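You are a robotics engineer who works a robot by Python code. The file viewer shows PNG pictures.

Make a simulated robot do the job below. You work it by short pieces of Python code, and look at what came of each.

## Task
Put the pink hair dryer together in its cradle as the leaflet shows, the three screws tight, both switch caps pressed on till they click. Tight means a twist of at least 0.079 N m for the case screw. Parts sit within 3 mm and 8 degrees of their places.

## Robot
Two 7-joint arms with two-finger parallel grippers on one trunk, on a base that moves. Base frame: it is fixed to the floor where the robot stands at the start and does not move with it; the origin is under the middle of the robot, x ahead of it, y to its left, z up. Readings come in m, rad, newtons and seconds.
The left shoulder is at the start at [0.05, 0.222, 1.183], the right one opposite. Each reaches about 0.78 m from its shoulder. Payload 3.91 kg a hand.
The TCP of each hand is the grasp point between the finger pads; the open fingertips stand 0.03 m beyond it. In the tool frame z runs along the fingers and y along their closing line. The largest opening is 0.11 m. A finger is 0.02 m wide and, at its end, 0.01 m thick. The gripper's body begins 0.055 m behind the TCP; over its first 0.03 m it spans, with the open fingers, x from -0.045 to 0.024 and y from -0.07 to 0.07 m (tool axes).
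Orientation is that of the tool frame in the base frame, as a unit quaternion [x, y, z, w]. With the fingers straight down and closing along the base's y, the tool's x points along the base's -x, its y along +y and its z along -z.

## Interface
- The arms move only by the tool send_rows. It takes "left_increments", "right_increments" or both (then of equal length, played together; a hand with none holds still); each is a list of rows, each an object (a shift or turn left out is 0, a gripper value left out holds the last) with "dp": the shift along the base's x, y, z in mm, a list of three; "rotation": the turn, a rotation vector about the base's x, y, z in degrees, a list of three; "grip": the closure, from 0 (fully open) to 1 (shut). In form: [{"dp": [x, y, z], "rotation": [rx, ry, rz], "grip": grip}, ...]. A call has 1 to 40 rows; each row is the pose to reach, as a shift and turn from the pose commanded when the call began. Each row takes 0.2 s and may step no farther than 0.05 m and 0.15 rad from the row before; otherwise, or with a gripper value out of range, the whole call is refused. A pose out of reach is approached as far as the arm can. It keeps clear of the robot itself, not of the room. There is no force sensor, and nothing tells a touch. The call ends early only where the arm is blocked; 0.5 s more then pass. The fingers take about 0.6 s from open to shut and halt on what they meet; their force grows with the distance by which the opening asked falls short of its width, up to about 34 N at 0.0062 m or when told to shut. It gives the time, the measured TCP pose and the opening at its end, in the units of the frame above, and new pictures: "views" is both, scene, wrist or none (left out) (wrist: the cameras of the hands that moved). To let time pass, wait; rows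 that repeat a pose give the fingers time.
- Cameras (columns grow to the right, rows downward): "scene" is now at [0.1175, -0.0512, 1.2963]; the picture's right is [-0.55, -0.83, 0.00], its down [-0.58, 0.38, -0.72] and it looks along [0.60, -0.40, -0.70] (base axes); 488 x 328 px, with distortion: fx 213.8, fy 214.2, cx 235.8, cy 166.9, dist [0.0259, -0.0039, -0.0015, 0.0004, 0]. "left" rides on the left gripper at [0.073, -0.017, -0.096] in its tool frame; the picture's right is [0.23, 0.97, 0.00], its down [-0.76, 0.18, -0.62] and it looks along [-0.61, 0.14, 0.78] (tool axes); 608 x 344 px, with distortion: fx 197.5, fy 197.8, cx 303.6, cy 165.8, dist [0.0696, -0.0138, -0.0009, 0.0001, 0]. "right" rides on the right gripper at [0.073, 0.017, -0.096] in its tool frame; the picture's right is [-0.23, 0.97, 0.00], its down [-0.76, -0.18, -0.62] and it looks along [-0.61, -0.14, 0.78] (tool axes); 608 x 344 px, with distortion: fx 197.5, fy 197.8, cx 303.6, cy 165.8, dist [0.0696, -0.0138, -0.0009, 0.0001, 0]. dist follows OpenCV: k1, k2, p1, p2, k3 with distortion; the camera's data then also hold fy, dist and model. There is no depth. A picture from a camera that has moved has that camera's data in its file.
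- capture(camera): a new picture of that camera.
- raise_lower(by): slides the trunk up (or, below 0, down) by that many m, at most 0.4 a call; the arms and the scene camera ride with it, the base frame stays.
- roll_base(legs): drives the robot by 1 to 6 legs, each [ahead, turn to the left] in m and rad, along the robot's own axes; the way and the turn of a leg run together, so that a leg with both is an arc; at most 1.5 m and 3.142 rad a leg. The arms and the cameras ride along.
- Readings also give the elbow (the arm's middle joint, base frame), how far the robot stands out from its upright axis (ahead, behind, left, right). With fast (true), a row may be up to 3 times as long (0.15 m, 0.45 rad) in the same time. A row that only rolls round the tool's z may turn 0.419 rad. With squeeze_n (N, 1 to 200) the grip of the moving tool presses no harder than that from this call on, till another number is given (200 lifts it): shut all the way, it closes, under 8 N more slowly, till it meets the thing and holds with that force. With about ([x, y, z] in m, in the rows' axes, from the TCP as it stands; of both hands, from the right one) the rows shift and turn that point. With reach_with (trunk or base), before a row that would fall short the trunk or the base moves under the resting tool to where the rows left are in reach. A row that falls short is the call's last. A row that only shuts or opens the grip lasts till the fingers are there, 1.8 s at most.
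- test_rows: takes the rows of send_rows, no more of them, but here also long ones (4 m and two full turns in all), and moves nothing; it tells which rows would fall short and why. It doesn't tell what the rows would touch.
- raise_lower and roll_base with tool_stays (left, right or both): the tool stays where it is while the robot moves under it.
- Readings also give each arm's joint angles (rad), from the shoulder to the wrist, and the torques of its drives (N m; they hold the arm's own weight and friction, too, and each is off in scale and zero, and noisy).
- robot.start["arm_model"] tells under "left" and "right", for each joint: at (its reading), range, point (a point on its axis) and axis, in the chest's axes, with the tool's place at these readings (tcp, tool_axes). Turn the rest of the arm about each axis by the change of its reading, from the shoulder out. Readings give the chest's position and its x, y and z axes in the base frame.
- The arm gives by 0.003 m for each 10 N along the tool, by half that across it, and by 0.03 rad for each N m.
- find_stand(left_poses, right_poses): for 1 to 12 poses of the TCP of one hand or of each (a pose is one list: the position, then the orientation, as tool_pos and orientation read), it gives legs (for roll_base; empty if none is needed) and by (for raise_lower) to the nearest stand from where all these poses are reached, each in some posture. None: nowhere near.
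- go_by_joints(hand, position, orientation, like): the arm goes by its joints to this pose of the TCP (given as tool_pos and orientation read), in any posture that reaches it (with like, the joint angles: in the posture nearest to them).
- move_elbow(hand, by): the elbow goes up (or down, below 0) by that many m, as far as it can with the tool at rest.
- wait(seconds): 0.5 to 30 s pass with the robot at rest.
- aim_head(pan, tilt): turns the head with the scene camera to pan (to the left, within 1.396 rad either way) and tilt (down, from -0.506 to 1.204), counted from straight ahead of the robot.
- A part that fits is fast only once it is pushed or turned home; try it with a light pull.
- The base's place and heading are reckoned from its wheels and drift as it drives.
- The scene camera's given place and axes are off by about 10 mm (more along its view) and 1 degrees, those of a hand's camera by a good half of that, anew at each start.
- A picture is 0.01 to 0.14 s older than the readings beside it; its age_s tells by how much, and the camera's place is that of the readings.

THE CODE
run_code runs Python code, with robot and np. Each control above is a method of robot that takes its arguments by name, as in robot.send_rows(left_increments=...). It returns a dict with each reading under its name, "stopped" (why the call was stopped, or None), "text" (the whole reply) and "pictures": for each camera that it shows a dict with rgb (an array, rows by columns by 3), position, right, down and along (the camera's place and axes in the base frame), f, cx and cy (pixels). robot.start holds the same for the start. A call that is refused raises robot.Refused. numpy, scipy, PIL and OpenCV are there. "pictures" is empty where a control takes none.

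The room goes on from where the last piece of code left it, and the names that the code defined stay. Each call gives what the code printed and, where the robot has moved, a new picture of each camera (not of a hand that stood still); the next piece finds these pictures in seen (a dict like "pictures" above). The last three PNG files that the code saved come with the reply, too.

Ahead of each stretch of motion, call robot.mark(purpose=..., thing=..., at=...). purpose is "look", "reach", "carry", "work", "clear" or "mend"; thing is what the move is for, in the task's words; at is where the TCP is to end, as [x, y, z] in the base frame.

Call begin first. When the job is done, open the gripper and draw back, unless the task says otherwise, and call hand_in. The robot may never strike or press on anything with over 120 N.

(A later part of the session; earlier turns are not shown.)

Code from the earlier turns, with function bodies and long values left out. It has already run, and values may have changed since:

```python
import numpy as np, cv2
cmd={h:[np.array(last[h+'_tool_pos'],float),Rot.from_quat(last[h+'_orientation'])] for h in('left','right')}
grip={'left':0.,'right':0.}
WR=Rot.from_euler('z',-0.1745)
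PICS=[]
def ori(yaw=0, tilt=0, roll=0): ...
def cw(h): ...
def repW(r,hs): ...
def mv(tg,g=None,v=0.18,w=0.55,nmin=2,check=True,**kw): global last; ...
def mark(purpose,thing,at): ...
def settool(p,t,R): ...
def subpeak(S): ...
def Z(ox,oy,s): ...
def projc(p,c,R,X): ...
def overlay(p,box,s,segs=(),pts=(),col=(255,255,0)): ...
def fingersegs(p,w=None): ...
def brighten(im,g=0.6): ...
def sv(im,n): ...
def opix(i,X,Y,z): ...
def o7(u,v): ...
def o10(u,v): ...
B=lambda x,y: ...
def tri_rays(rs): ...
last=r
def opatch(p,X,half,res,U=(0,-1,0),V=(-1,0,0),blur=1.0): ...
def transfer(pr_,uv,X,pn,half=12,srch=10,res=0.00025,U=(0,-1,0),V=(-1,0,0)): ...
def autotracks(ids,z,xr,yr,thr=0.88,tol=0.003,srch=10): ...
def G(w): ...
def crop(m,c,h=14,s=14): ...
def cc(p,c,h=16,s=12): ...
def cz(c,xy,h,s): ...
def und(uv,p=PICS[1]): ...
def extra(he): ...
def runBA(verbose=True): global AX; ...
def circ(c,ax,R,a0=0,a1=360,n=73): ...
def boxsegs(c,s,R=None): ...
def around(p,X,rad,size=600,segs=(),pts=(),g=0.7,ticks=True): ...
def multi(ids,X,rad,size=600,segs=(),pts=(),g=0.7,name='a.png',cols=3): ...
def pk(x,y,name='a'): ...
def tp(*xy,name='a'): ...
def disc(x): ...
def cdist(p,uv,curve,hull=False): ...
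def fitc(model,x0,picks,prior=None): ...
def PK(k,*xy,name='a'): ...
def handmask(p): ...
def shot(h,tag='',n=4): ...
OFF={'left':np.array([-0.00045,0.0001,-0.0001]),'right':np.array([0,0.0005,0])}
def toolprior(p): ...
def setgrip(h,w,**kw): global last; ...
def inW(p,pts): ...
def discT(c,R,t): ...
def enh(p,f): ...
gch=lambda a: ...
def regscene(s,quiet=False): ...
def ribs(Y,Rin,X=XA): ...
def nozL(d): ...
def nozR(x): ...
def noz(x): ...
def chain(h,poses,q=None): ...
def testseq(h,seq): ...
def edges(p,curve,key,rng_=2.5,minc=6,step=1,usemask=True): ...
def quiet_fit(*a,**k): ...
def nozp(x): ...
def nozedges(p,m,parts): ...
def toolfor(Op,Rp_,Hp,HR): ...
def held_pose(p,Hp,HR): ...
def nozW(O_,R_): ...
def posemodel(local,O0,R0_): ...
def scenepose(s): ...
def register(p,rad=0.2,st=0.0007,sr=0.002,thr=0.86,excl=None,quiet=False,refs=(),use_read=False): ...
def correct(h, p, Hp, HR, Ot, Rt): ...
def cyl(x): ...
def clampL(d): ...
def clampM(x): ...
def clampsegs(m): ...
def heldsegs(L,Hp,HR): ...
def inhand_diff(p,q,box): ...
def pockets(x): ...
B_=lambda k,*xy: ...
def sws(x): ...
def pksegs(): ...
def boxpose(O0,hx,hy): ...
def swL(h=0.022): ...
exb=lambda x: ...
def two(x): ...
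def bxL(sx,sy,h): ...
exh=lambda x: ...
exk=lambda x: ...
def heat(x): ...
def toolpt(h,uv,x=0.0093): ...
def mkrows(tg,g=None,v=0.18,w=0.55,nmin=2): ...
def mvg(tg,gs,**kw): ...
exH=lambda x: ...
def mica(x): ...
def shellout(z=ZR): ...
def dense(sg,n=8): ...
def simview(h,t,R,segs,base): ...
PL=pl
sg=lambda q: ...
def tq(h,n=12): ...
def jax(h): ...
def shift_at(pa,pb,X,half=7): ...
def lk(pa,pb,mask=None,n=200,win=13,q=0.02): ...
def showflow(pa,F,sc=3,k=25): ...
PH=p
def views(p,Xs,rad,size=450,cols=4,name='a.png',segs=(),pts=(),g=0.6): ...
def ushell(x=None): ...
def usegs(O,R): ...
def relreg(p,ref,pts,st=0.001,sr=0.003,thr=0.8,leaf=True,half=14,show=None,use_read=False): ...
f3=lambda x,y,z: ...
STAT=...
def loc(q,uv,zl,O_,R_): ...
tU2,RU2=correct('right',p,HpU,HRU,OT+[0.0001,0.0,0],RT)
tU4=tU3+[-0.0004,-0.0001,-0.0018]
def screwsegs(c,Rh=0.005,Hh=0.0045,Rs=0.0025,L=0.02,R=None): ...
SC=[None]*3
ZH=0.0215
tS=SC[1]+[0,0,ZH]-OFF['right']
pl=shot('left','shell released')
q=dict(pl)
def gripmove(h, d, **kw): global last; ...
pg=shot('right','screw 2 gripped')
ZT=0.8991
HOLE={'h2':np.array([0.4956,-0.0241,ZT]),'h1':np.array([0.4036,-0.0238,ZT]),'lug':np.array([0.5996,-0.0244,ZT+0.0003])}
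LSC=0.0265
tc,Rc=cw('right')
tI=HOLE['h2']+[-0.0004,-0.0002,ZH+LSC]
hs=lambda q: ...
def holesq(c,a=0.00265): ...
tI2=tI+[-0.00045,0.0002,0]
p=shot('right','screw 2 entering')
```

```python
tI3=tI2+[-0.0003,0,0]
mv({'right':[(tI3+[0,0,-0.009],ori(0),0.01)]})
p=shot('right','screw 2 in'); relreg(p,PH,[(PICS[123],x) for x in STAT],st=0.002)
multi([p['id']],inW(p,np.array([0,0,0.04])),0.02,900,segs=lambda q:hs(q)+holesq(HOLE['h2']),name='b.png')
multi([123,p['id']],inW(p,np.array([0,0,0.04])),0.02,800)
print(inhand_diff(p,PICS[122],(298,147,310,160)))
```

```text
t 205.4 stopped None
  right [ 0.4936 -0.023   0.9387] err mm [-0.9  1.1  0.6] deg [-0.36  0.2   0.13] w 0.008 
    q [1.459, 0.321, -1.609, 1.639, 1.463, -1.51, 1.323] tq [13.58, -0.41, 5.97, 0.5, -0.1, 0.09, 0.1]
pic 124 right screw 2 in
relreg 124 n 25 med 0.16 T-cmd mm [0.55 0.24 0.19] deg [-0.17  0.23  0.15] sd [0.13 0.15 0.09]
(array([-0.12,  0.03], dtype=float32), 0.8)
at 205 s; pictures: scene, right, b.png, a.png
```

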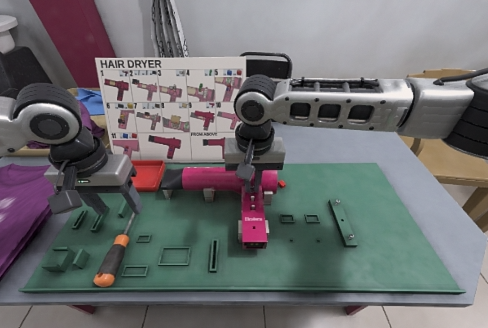

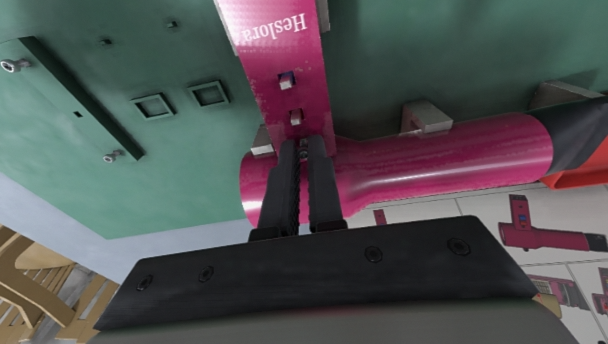

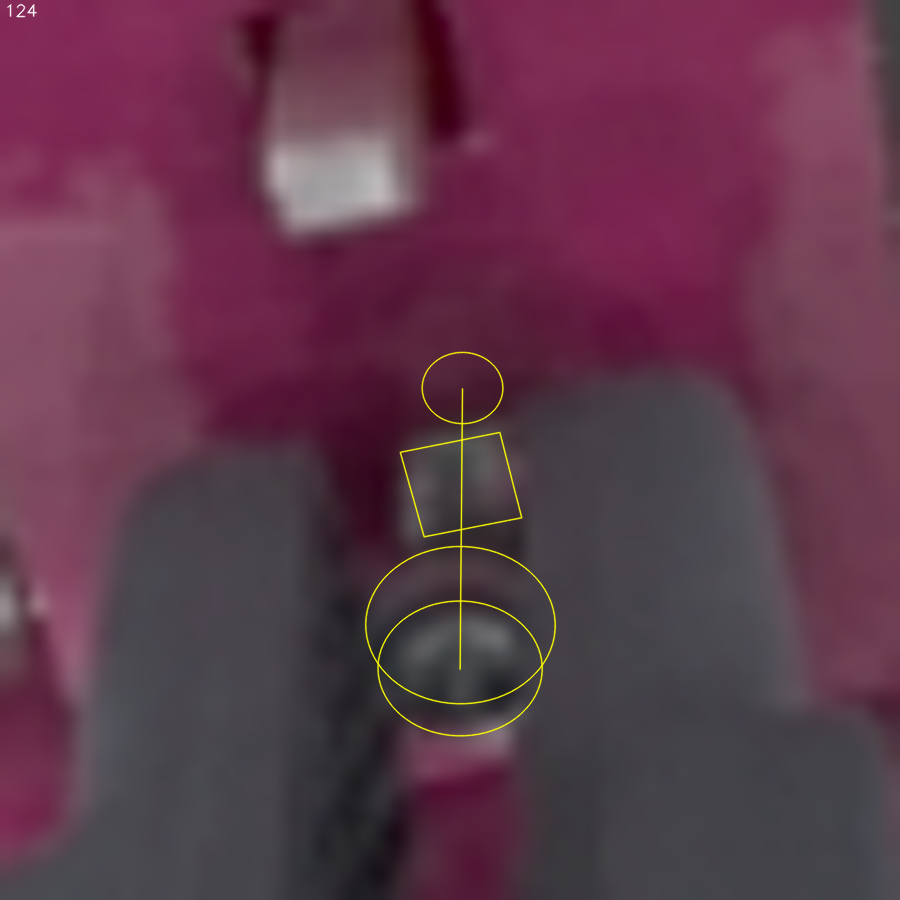

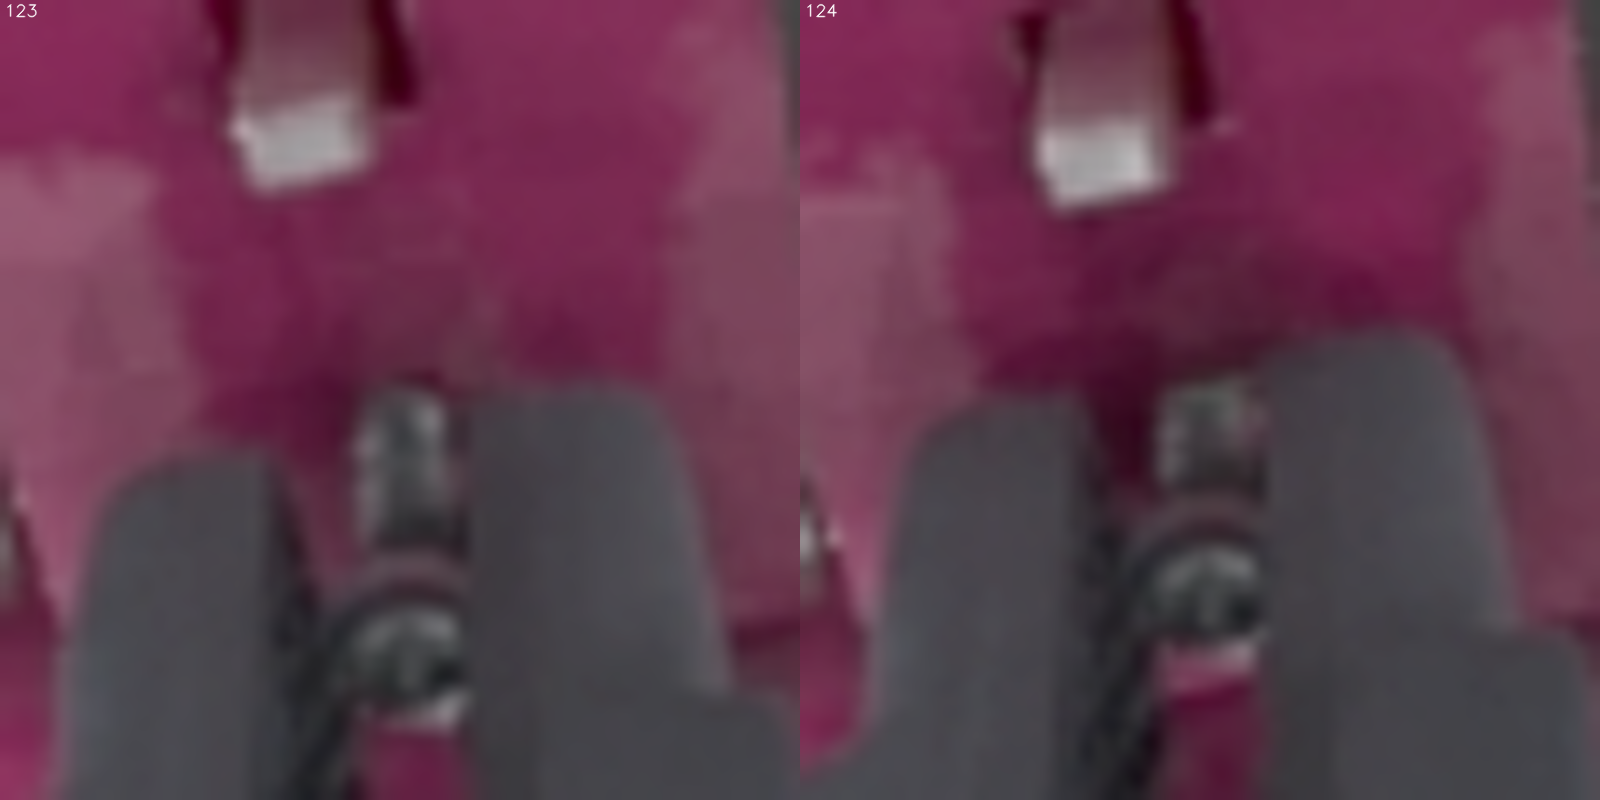

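```python
mv({'right':[(tI3+[0,0,-0.0158],ori(0),0.015)]})
p0=shot('right','screw 2 deep'); relreg(p0,PH,[(PICS[124],x) for x in STAT],st=0.002)
mark('clear','case screw',tI3+[0,0,0.01])
setgrip('right',0.022)
p=shot('right','screw 2 let go'); relreg(p,PH,[(p0,x) for x in STAT],st=0.002)
multi([p0['id'],p['id']],inW(p,np.array([0,0,0.028])),0.02,800)
multi([p['id']],inW(p,np.array([0,0,0.028])),0.02,800,name='b.png',segs=screwsegs(HOLE['h2']+[-0.0002,0,0.009],0.0046,0.0036,0.0022,L=0.0054))
```

```text
t 206.6 stopped None
  right [ 0.4944 -0.0238  0.9314] err mm [-0.   0.3  0.1] deg [-0.36  0.2   0.13] w 0.008 
    q [1.447, 0.319, -1.616, 1.634, 1.45, -1.499, 1.321] tq [13.84, -1.01, 6.19, 0.12, 0.06, 0.15, 0.02]
pic 125 right screw 2 deep
relreg 125 n 22 med 0.16 T-cmd mm [0.87 0.27 0.12] deg [-0.19  0.22  0.14] sd [0.13 0.14 0.11]
t 207.2 stopped None
  right [ 0.4943 -0.0237  0.9313] err mm [-0.1  0.4  0. ] deg [-0.36  0.2   0.13] w 0.0223 
    q [1.447, 0.319, -1.616, 1.634, 1.45, -1.499, 1.321] tq [14.21, -0.56, 6.18, 0.27, 0.01, -0.04, 0.02]
pic 126 right screw 2 let go
relreg 126 n 23 med 0.12 T-cmd mm [0.67 0.41 0.11] deg [-0.17  0.22  0.14] sd [0.12 0.12 0.1 ]
at 207 s; pictures: scene, right, a.png, b.png
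```

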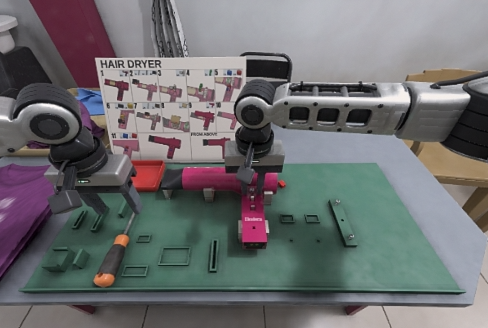

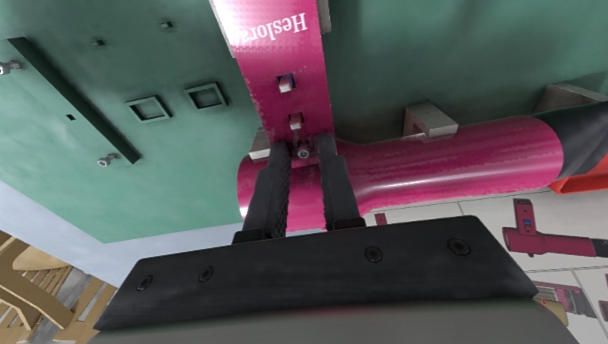

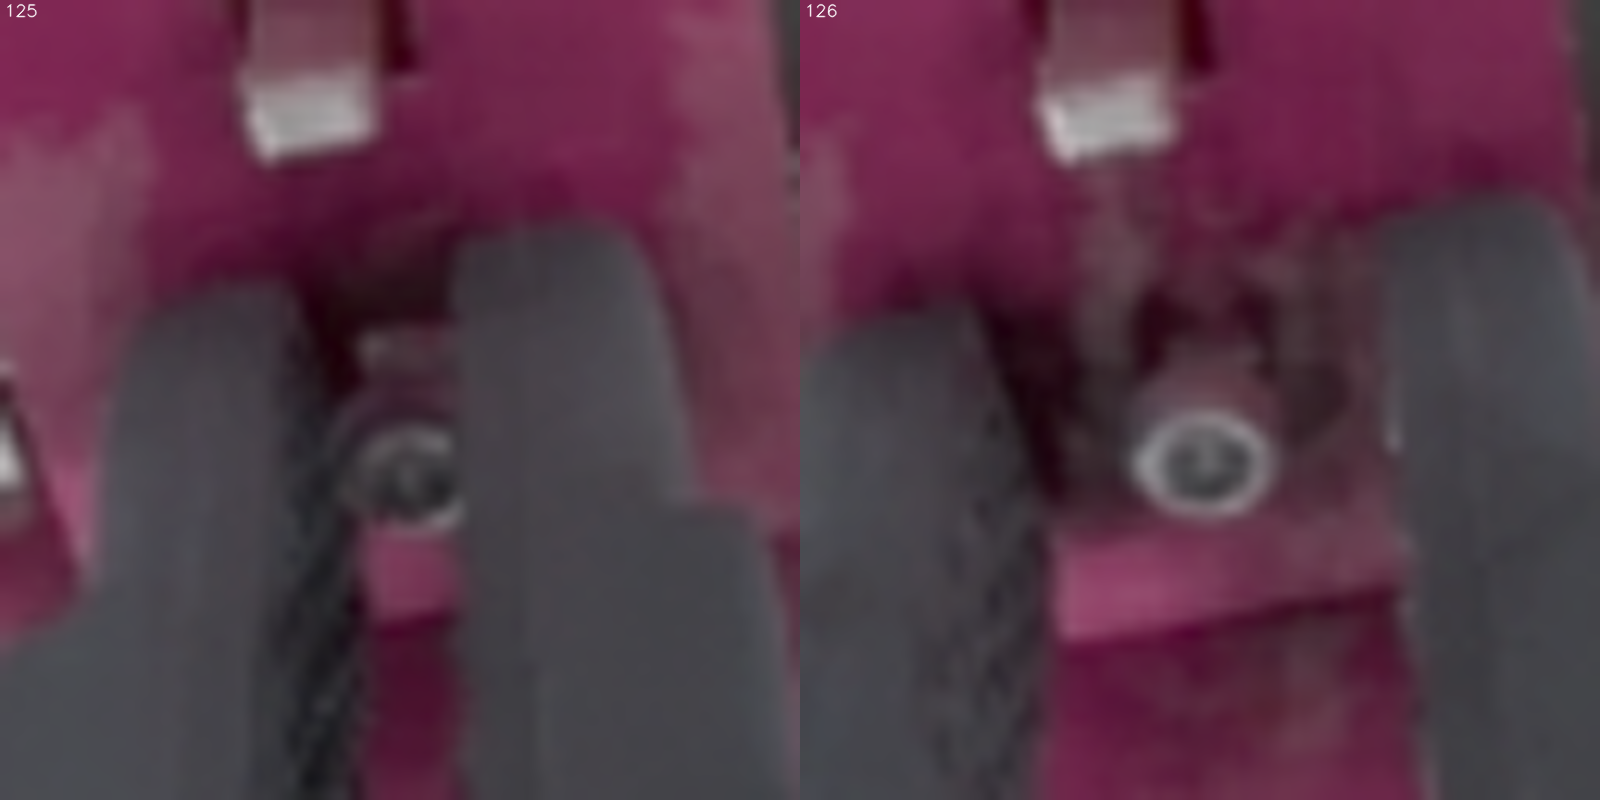

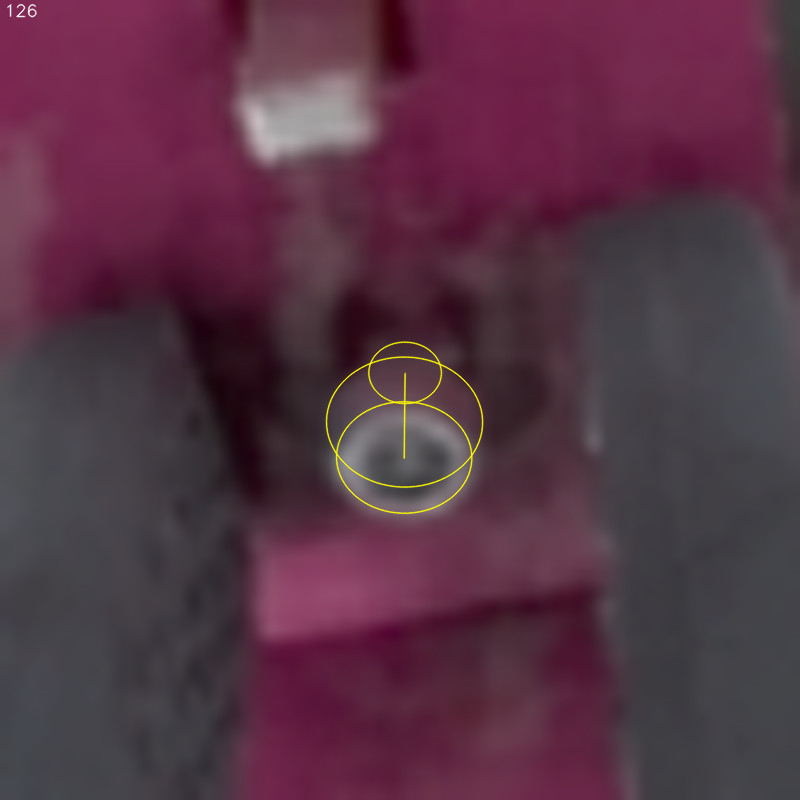

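```python
PS2=p
tS=SC[0]+[0,0.0003,ZH]-OFF['right']
tc,Rc=cw('right')
mark('reach','case screw',tS)
mv({'right':[(tc+[0,0,0.022],Rc,0.08),(np.array([0.455,-0.12,0.955]),ori(0)),(tS+[0,0,0.035],ori(0),0.15),(tS,ori(0),0.06)]})
p=shot('right','at screw 1')
multi([p['id']],SC[0],0.03,900,segs=lambda q:screwsegs(SC[0],0.0046,0.0036,0.0022,L=0.0095)+fingersegs(q,0.022))
print(inhand_diff(p,PICS[119],(296,142,314,163)))
```

```text
t 210.4 stopped None
  right [ 0.4064 -0.2332  0.8794] err mm [ 0.3  1.4 -1.3] deg [-0.36  0.2   0.13] w 0.0223 
    q [1.351, 1.091, -1.742, 2.171, 1.276, -1.337, 1.124] tq [8.94, 0.57, 4.88, 0.96, -0.04, 0.02, 0.02]
pic 127 right at screw 1
(array([-1.42, -0.41], dtype=float32), 0.95)
at 210 s; pictures: scene, right, a.png
```

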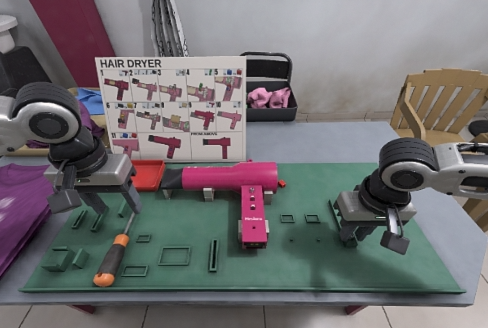

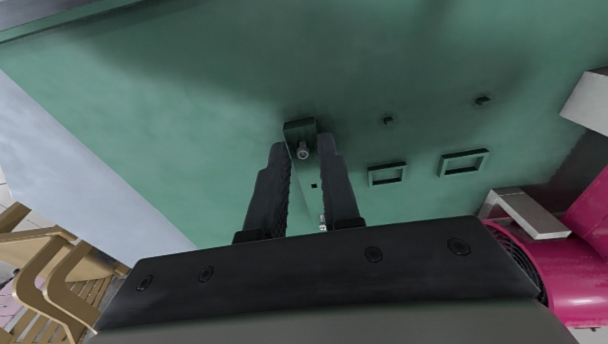

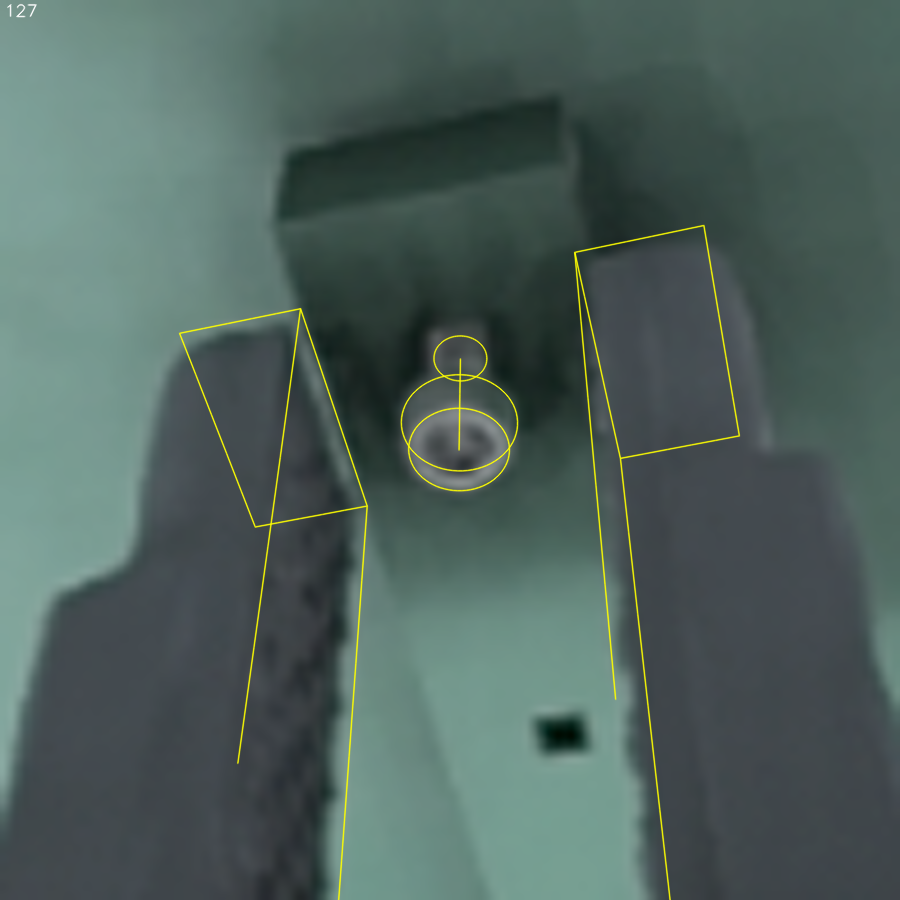

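```python
gripmove('right',np.array([0,-0.0006,0]),squeeze_n=12)
pg=shot('right','screw 1 gripped')
tc,Rc=cw('right'); tI=HOLE['h1']+[-0.0005,-0.0001,ZH+LSC]
mark('carry','case screw',tI-[0,0,0.015])
mv({'right':[(tc+[0,0,0.022],Rc,0.04),(tc+[0,0.03,0.06],Rc,0.15),(np.array([0.403,-0.07,0.965]),ori(0)),(tI+[0,0,0.013],ori(0),0.1),(tI+[0,0,0.003],ori(0),0.035)]})
p=shot('right','screw 1 hover'); relreg(p,PH,[(PICS[122],x) for x in STAT])
multi([122,p['id']],inW(p,np.array([0,0,0.04])),0.02,800)
views([PICS[122],p],[inW(PICS[122],np.array([0,0,0.04])),inW(p,np.array([0,0,0.04]))],0.02,800,2)
multi([p['id']],inW(p,np.array([0,0,0.04])),0.02,900,segs=lambda q:hs(q)+holesq(HOLE['h1']),name='b.png')
```

```text
t 211.9 stopped None
  right [ 0.4064 -0.2332  0.8794] err mm [ 0.3  2.  -1.3] deg [-0.36  0.2   0.13] w 0.0081 
    q [1.351, 1.091, -1.742, 2.171, 1.276, -1.337, 1.122] tq [9.25, 0.88, 5.2, 1.04, -0.01, 0.0, 0.02]
pic 128 right screw 1 gripped
t 215.0 stopped None
  right [ 0.4015 -0.0238  0.9497] err mm [-1.6  0.1 -0.4] deg [-0.26  0.32  0.13] w 0.008 
    q [1.457, 0.37, -1.618, 1.998, 1.442, -1.539, 1.634] tq [12.07, -0.24, 5.81, 0.29, -0.08, 0.09, 0.05]
pic 129 right screw 1 hover
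relreg 129 n 9 med 0.40 T-cmd mm [ 0.1   0.16 -0.45] deg [-0.22  0.26  0.25] sd [0.44 0.6  0.42]
at 215 s; pictures: scene, right, a.png, b.png
```

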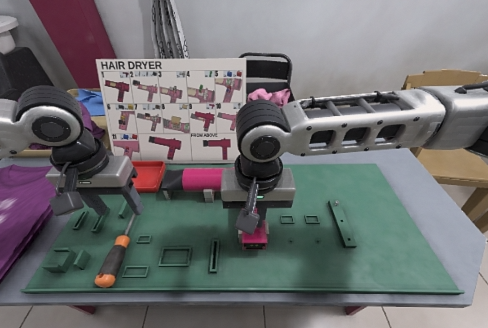

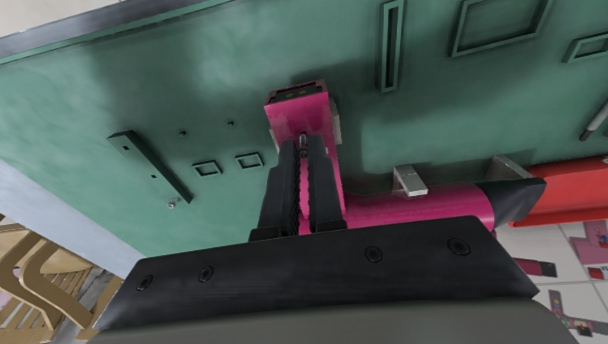

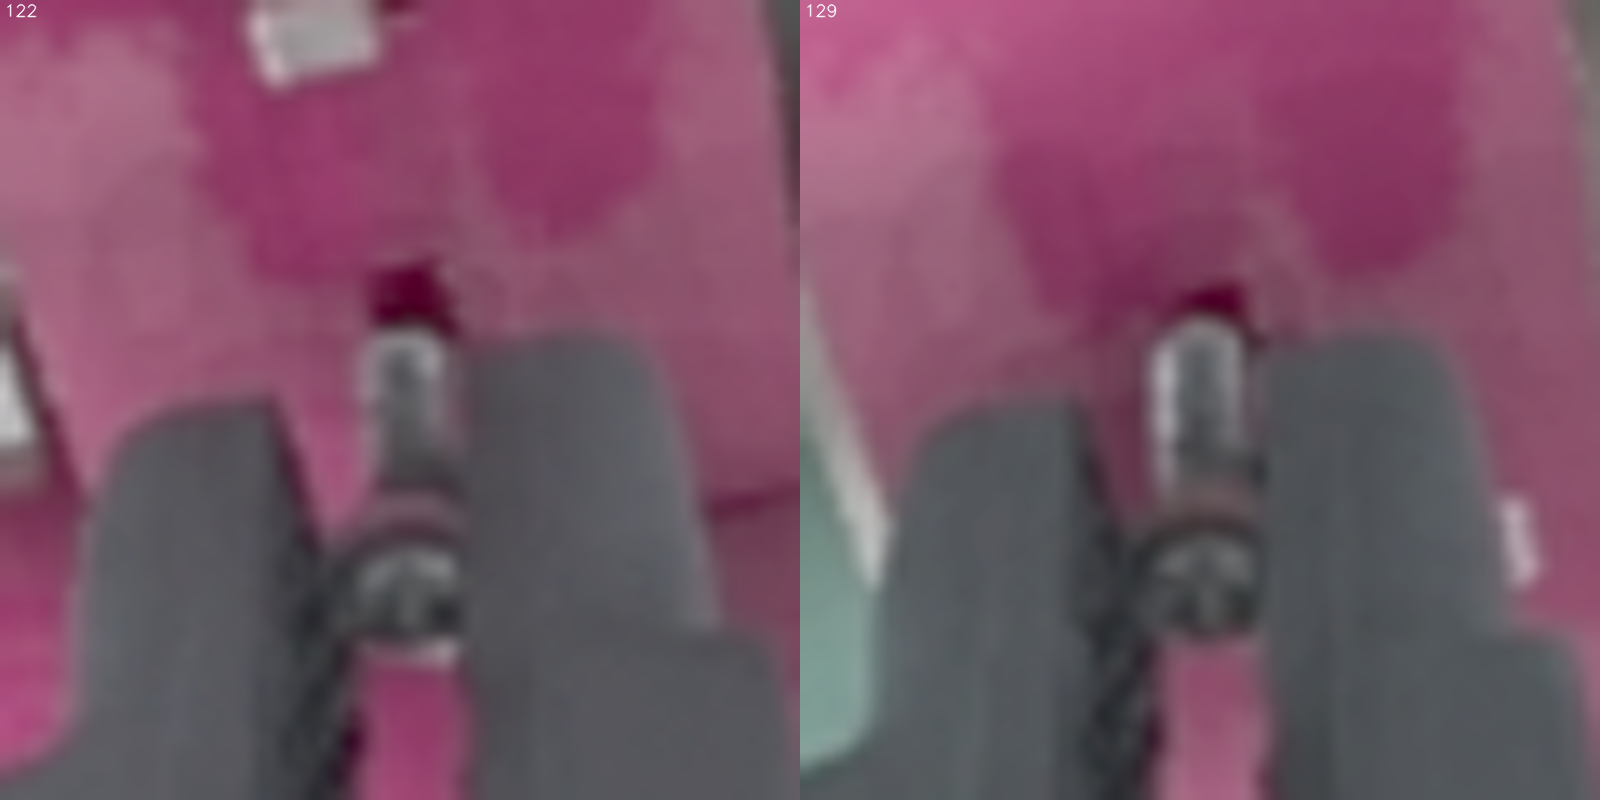

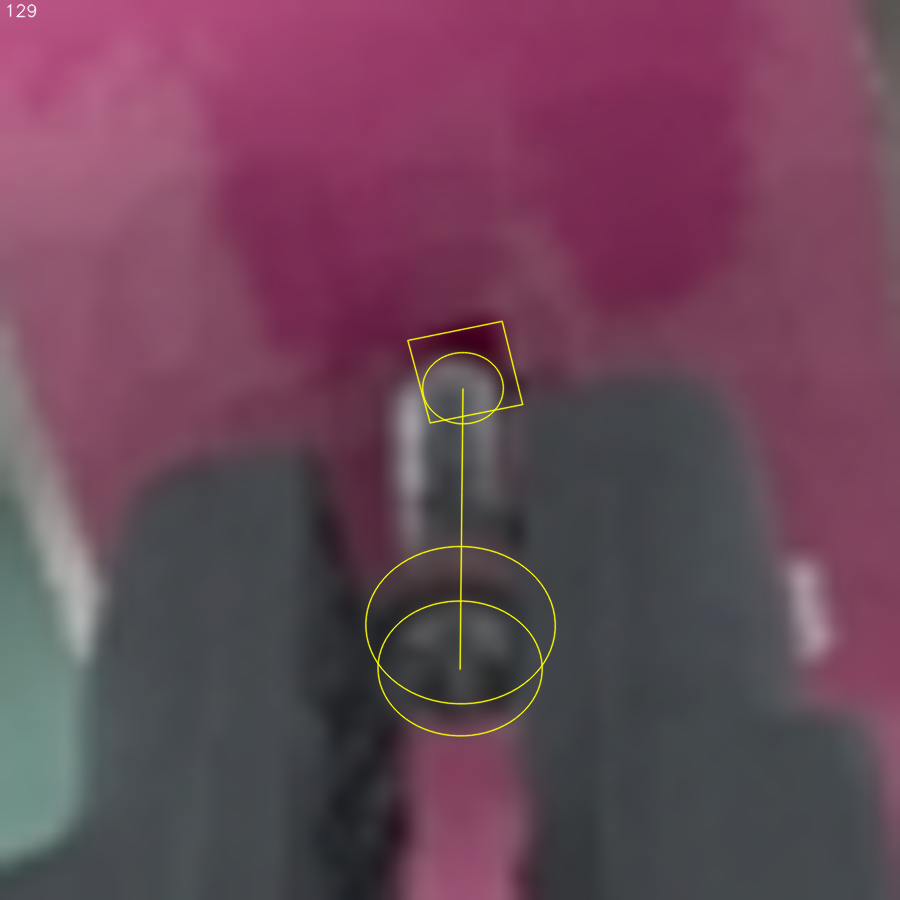

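```python
tI2=tI+[0.0,0.0005,0]
mv({'right':[(tI2+[0,0,0.001],ori(0),0.006),(tI2+[0,0,-0.0055],ori(0),0.008)]})
p=shot('right','screw 1 entering'); relreg(p,PICS[129],STAT,st=0.002)
multi([p['id']],inW(p,np.array([0,0,0.04])),0.02,900,segs=lambda q:hs(q)+holesq(HOLE['h1']),name='b.png')
views([PICS[129],p],[inW(PICS[129],np.array([0,0,0.04])),inW(p,np.array([0,0,0.04]))],0.02,800,2)
print(inhand_diff(p,PICS[129],(298,147,310,160)))
```

```text
t 216.9 stopped None
  right [ 0.4028 -0.0219  0.9418] err mm [-0.3  1.5  0.2] deg [-0.36  0.2   0.13] w 0.008 
    q [1.443, 0.37, -1.63, 1.991, 1.422, -1.527, 1.627] tq [11.89, -0.22, 5.67, 0.1, -0.04, 0.06, -0.01]
pic 130 right screw 1 entering
relreg 130 n 18 med 0.18 T-cmd mm [ 1.01  0.04 -0.28] deg [-0.26  0.14  0.23] sd [0.28 0.33 0.24]
(array([-0.3 , -0.07], dtype=float32), 0.91)
at 217 s; pictures: scene, right, b.png, a.png
```

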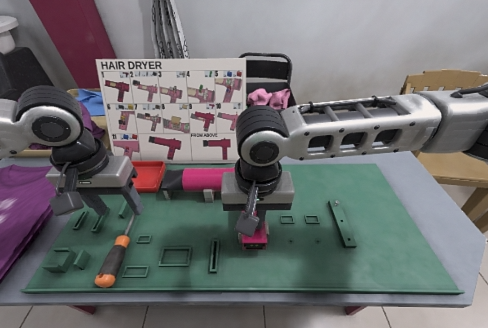

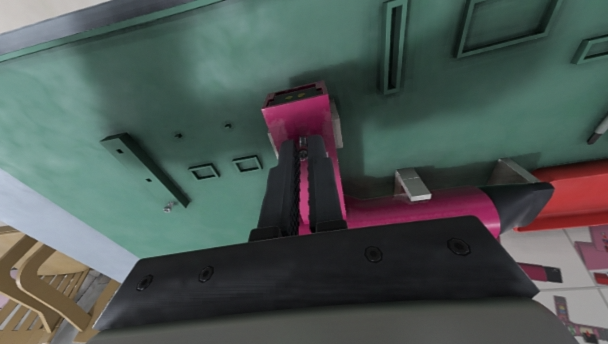

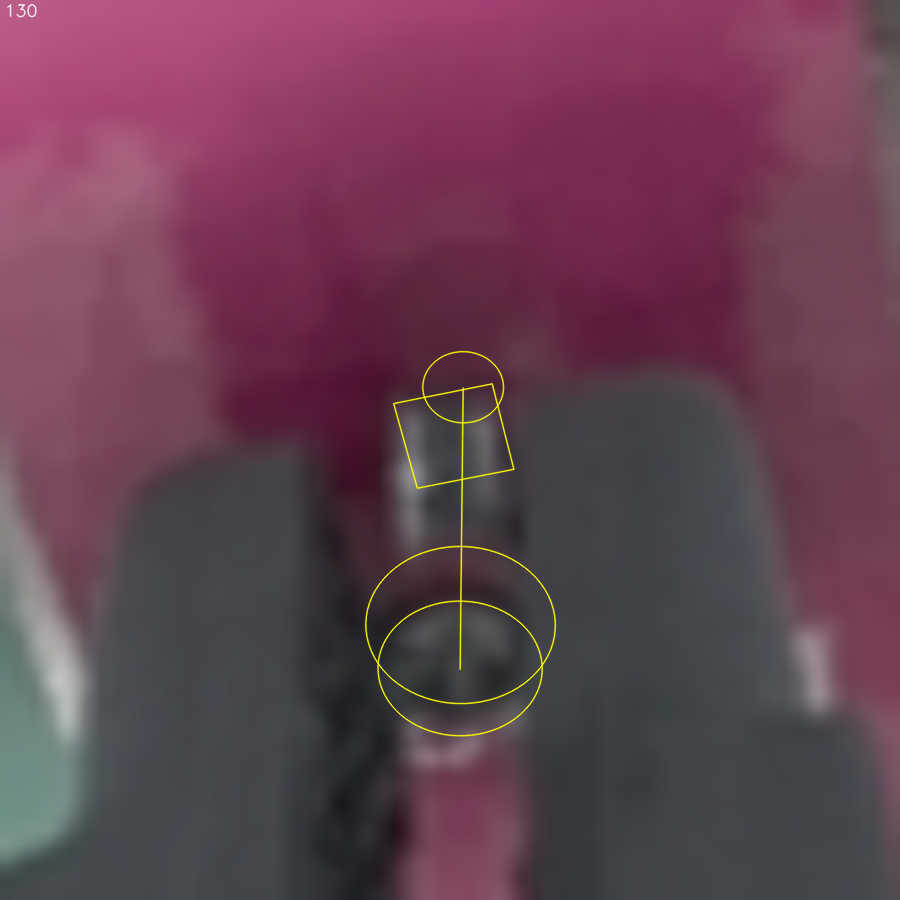

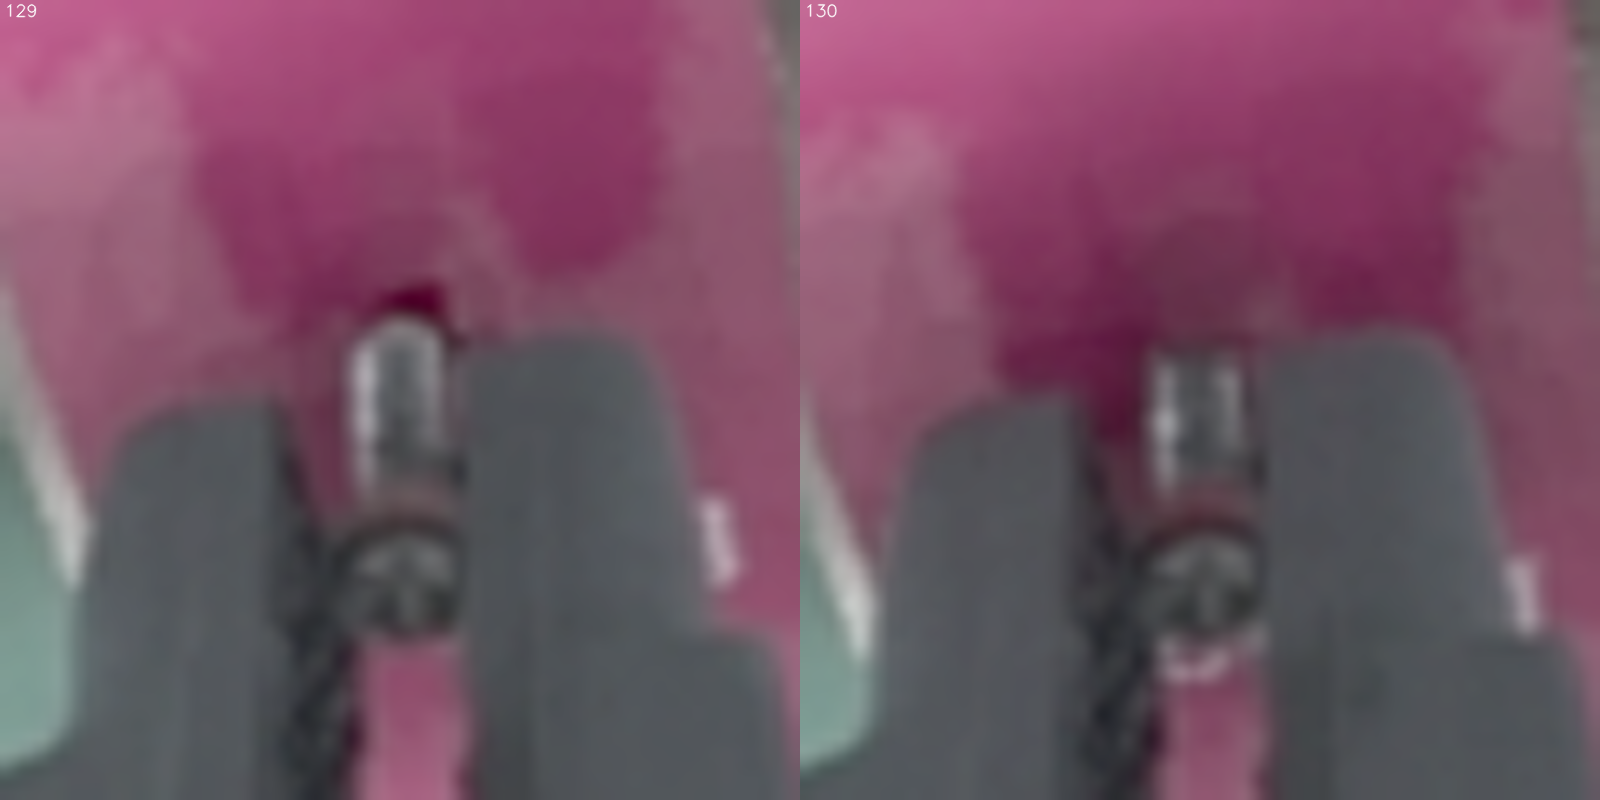

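```python
tI3=tI2+[-0.0003,0,0]
mv({'right':[(tI3+[0,0,-0.0158],ori(0),0.018)]})
mark('clear','case screw',tI3+[0,0,0.01])
setgrip('right',0.022)
p=shot('right','screw 1 let go'); relreg(p,PICS[130],STAT,st=0.002); PS1=p
multi([p['id']],inW(p,np.array([0,0,0.028])),0.02,800,name='b.png',segs=screwsegs(HOLE['h1']+[-0.0002,0,0.009],0.0046,0.0036,0.0022,L=0.0054))
tS=SC[2]+[0,0.0001,ZH]-OFF['right']
tc,Rc=cw('right')
mark('reach','case screw',tS)
mv({'right':[(tc+[0,0,0.022],Rc,0.08),(np.array([0.44,-0.12,0.955]),ori(0)),(tS+[0,0,0.035],ori(0),0.15),(tS,ori(0),0.06)]})
p=shot('right','at screw 3')
multi([p['id']],SC[2],0.03,900,segs=lambda q:screwsegs(inW(q,np.array([0,0,ZH])),0.0046,0.0036,0.0022,L=0.0095)+fingersegs(q,0.022))
print(inhand_diff(p,PICS[119],(296,142,314,163)))
```

```text
t 218.2 stopped None
  right [ 0.4034 -0.0223  0.9326] err mm [0.6 1.1 1.3] deg [-0.36  0.2   0.13] w 0.008 
    q [1.424, 0.368, -1.648, 1.986, 1.398, -1.513, 1.627] tq [11.62, -0.5, 5.65, 0.47, 0.1, 0.07, -0.04]
t 218.9 stopped None
  right [ 0.4033 -0.0219  0.9326] err mm [0.5 1.5 1.3] deg [-0.26  0.32  0.13] w 0.0221 
    q [1.424, 0.368, -1.646, 1.984, 1.398, -1.513, 1.627] tq [11.97, -0.23, 5.84, 0.97, 0.02, 0.04, -0.03]
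pic 131 right screw 1 let go
relreg 131 n 17 med 0.17 T-cmd mm [ 0.94  0.06 -0.21] deg [-0.28  0.24  0.21] sd [0.25 0.34 0.25]
t 222.1 stopped None
  right [ 0.4952 -0.2334  0.8807] err mm [-0.4  2.1  0.6] deg [-0.26  0.32  0.13] w 0.0221 
    q [1.347, 0.911, -1.67, 1.803, 1.372, -1.344, 0.92] tq [11.66, 1.03, 5.65, 0.75, -0.07, 0.07, -0.03]
pic 132 right at screw 3
(array([-1.49,  0.68], dtype=float32), 0.93)
at 222 s; pictures: scene, right, b.png, a.png
```

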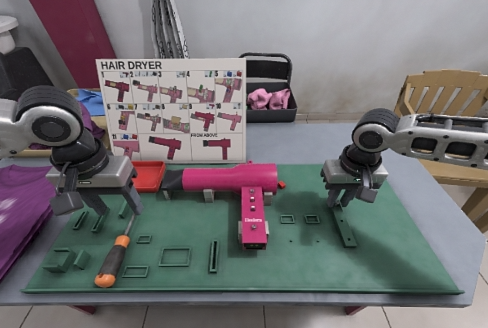

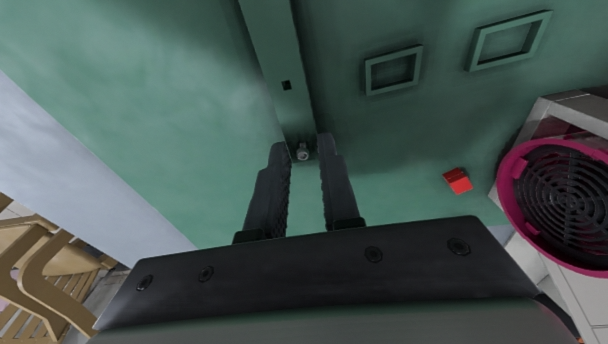

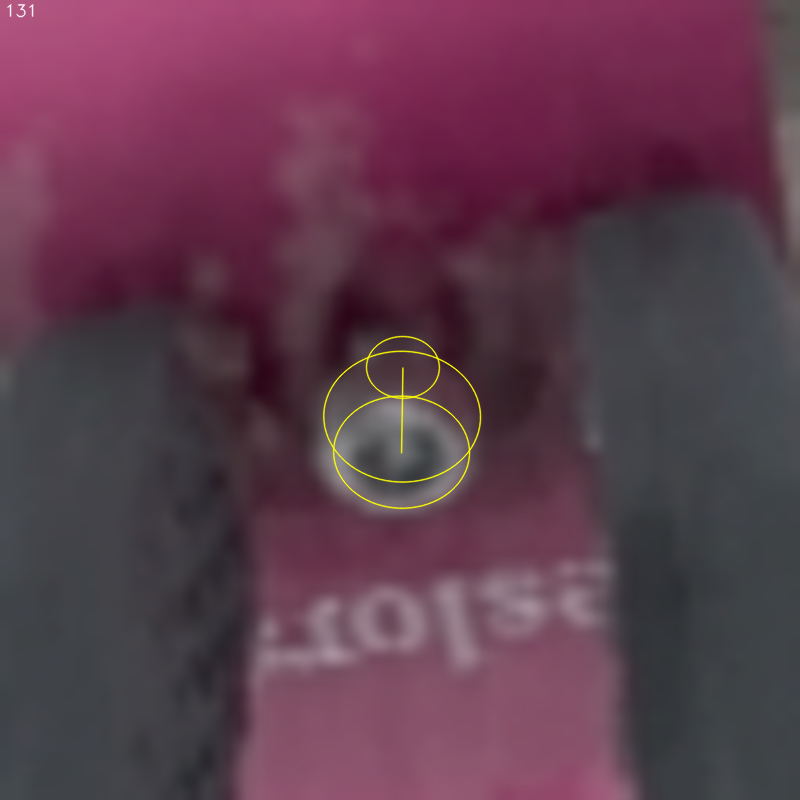

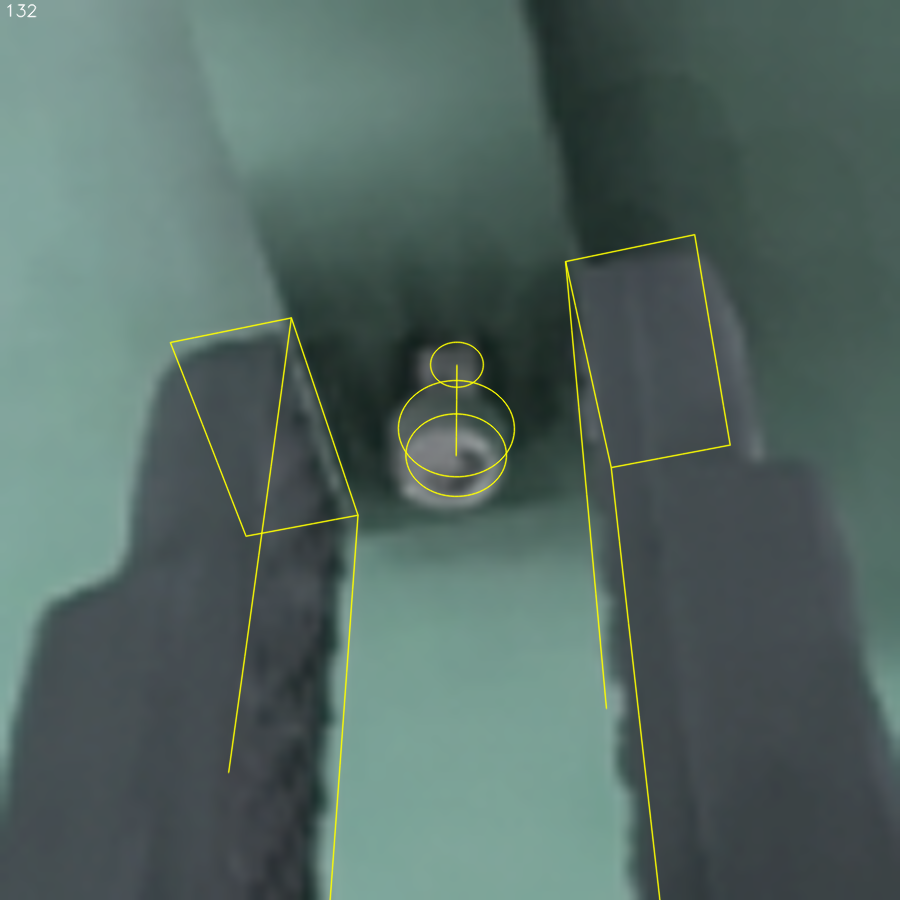

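```python
gripmove('right',np.array([0.0007,-0.0008,0]),squeeze_n=12)
pg=shot('right','screw 3 gripped')
tc,Rc=cw('right'); tI=HOLE['lug']+[-0.0005,-0.0001,ZH+LSC]
mark('carry','case screw',tI-[0,0,0.015])
mv({'right':[(tc+[0,0,0.022],Rc,0.04),(tc+[0.02,0.03,0.07],Rc,0.15),(np.array([0.59,-0.10,0.988]),ori(0)),(tI+[0,0,0.03],ori(0),0.12),(tI+[0,0,0.004],ori(0),0.045)]})
p=shot('right','screw 3 hover')
views([PICS[122],p],[inW(PICS[122],np.array([0,0,0.04])),inW(p,np.array([0,0,0.04]))],0.02,800,2)
multi([p['id']],inW(p,np.array([0,0,0.04])),0.02,900,segs=lambda q:hs(q)+[circ(HOLE['lug'],(0,0,1),r) for r in(0.0025,0.007)],name='b.png')
```

```text
t 223.3 stopped None
  right [ 0.4968 -0.235   0.8797] err mm [ 0.5  1.2 -0.4] deg [-0.26  0.32  0.13] w 0.0079 
    q [1.347, 0.913, -1.669, 1.799, 1.372, -1.344, 0.916] tq [11.95, 0.94, 5.9, 0.27, 0.05, 0.03, -0.01]
pic 133 right screw 3 gripped
t 227.0 stopped None
  right [ 0.5978 -0.0238  0.9505] err mm [-1.3  0.7 -0.9] deg [-0.26  0.32  0.13] w 0.0079 
    q [1.501, 0.143, -1.595, 1.087, 1.527, -1.515, 0.944] tq [16.42, -0.78, 5.22, -0.08, -0.07, 0.06, 0.02]
pic 134 right screw 3 hover
at 227 s; pictures: scene, right, a.png, b.png
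```

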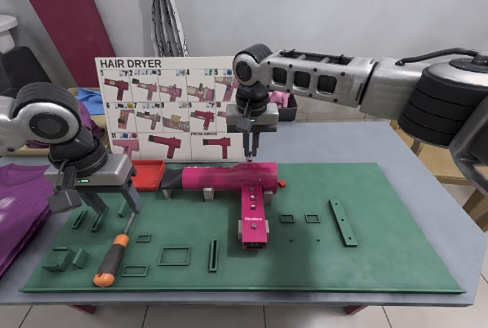

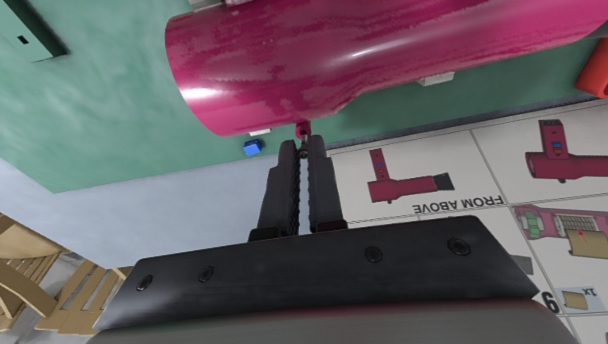

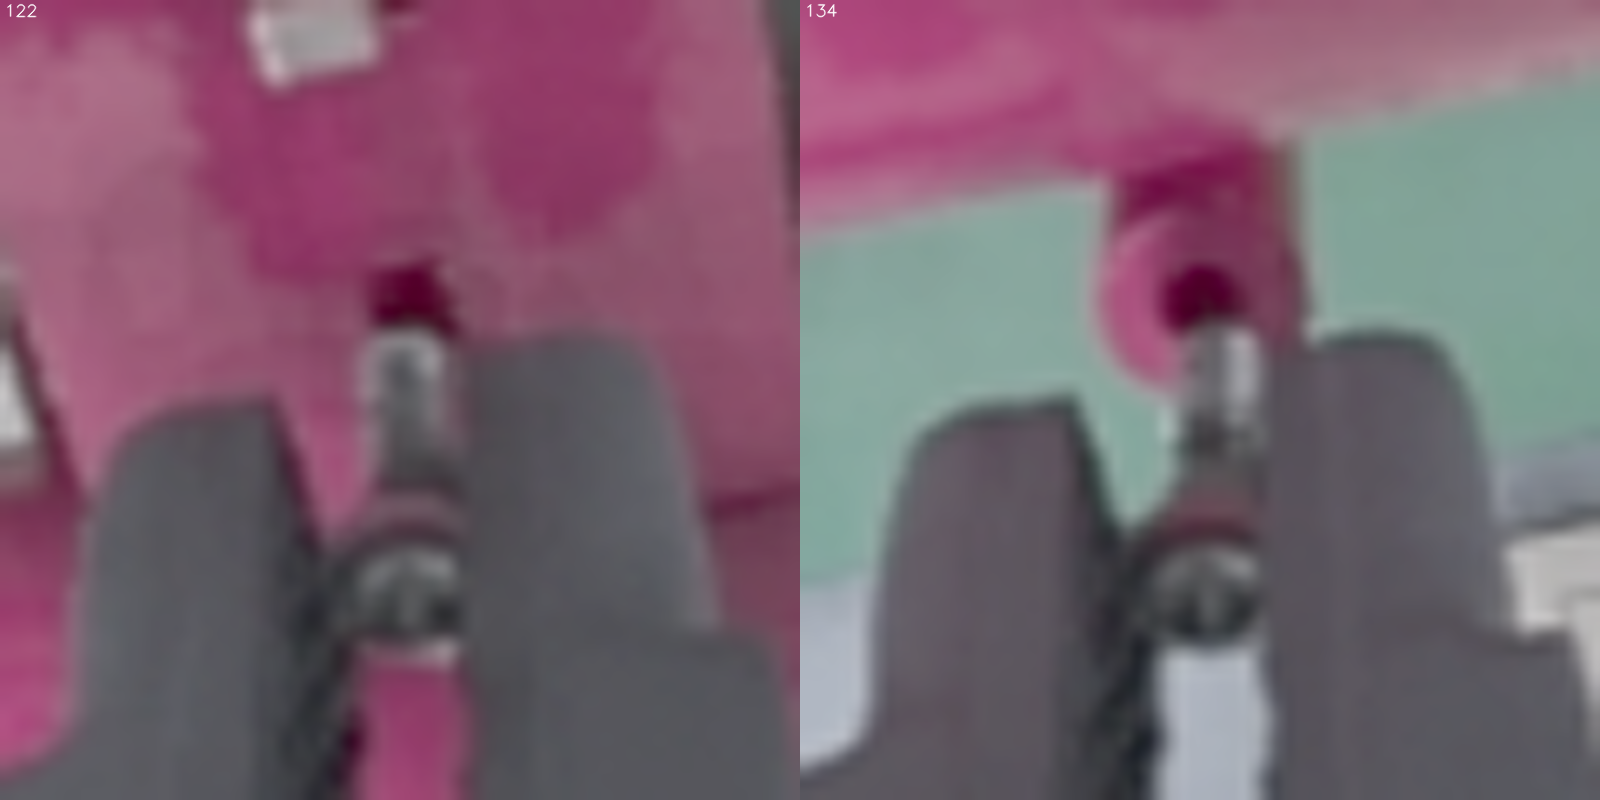

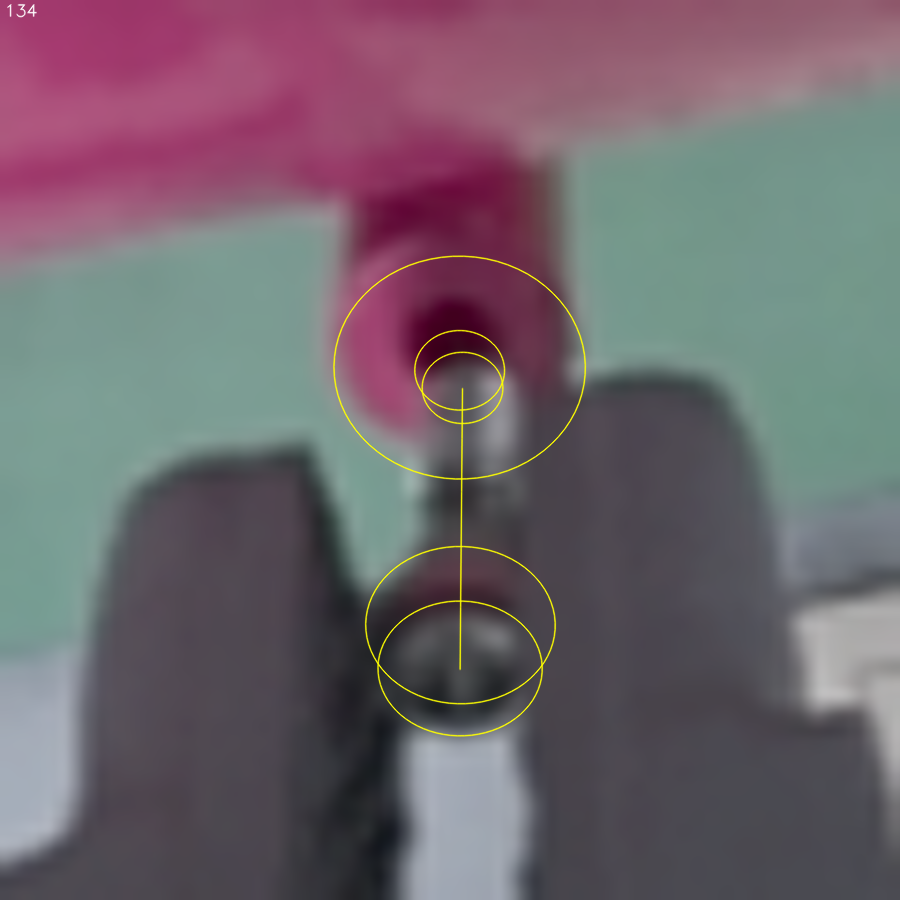

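```python
tI2=tI+[-0.0012,-0.001,0]
mv({'right':[(tI2+[0,0,0.0012],ori(0),0.006)]})
p=shot('right','screw 3 hover 2')
views([PICS[134],p],[inW(PICS[134],np.array([0,0,0.04])),inW(p,np.array([0,0,0.04]))],0.02,800,2)
```

```text
t 228.1 stopped None
  right [ 0.597  -0.0245  0.9483] err mm [-0.9  1.  -0.3] deg [-0.26  0.32  0.13] w 0.0079 
    q [1.496, 0.15, -1.597, 1.098, 1.524, -1.51, 0.949] tq [16.29, -0.15, 5.42, 0.02, -0.04, 0.08, 0.08]
pic 135 right screw 3 hover 2
at 228 s; pictures: scene, a.png
```

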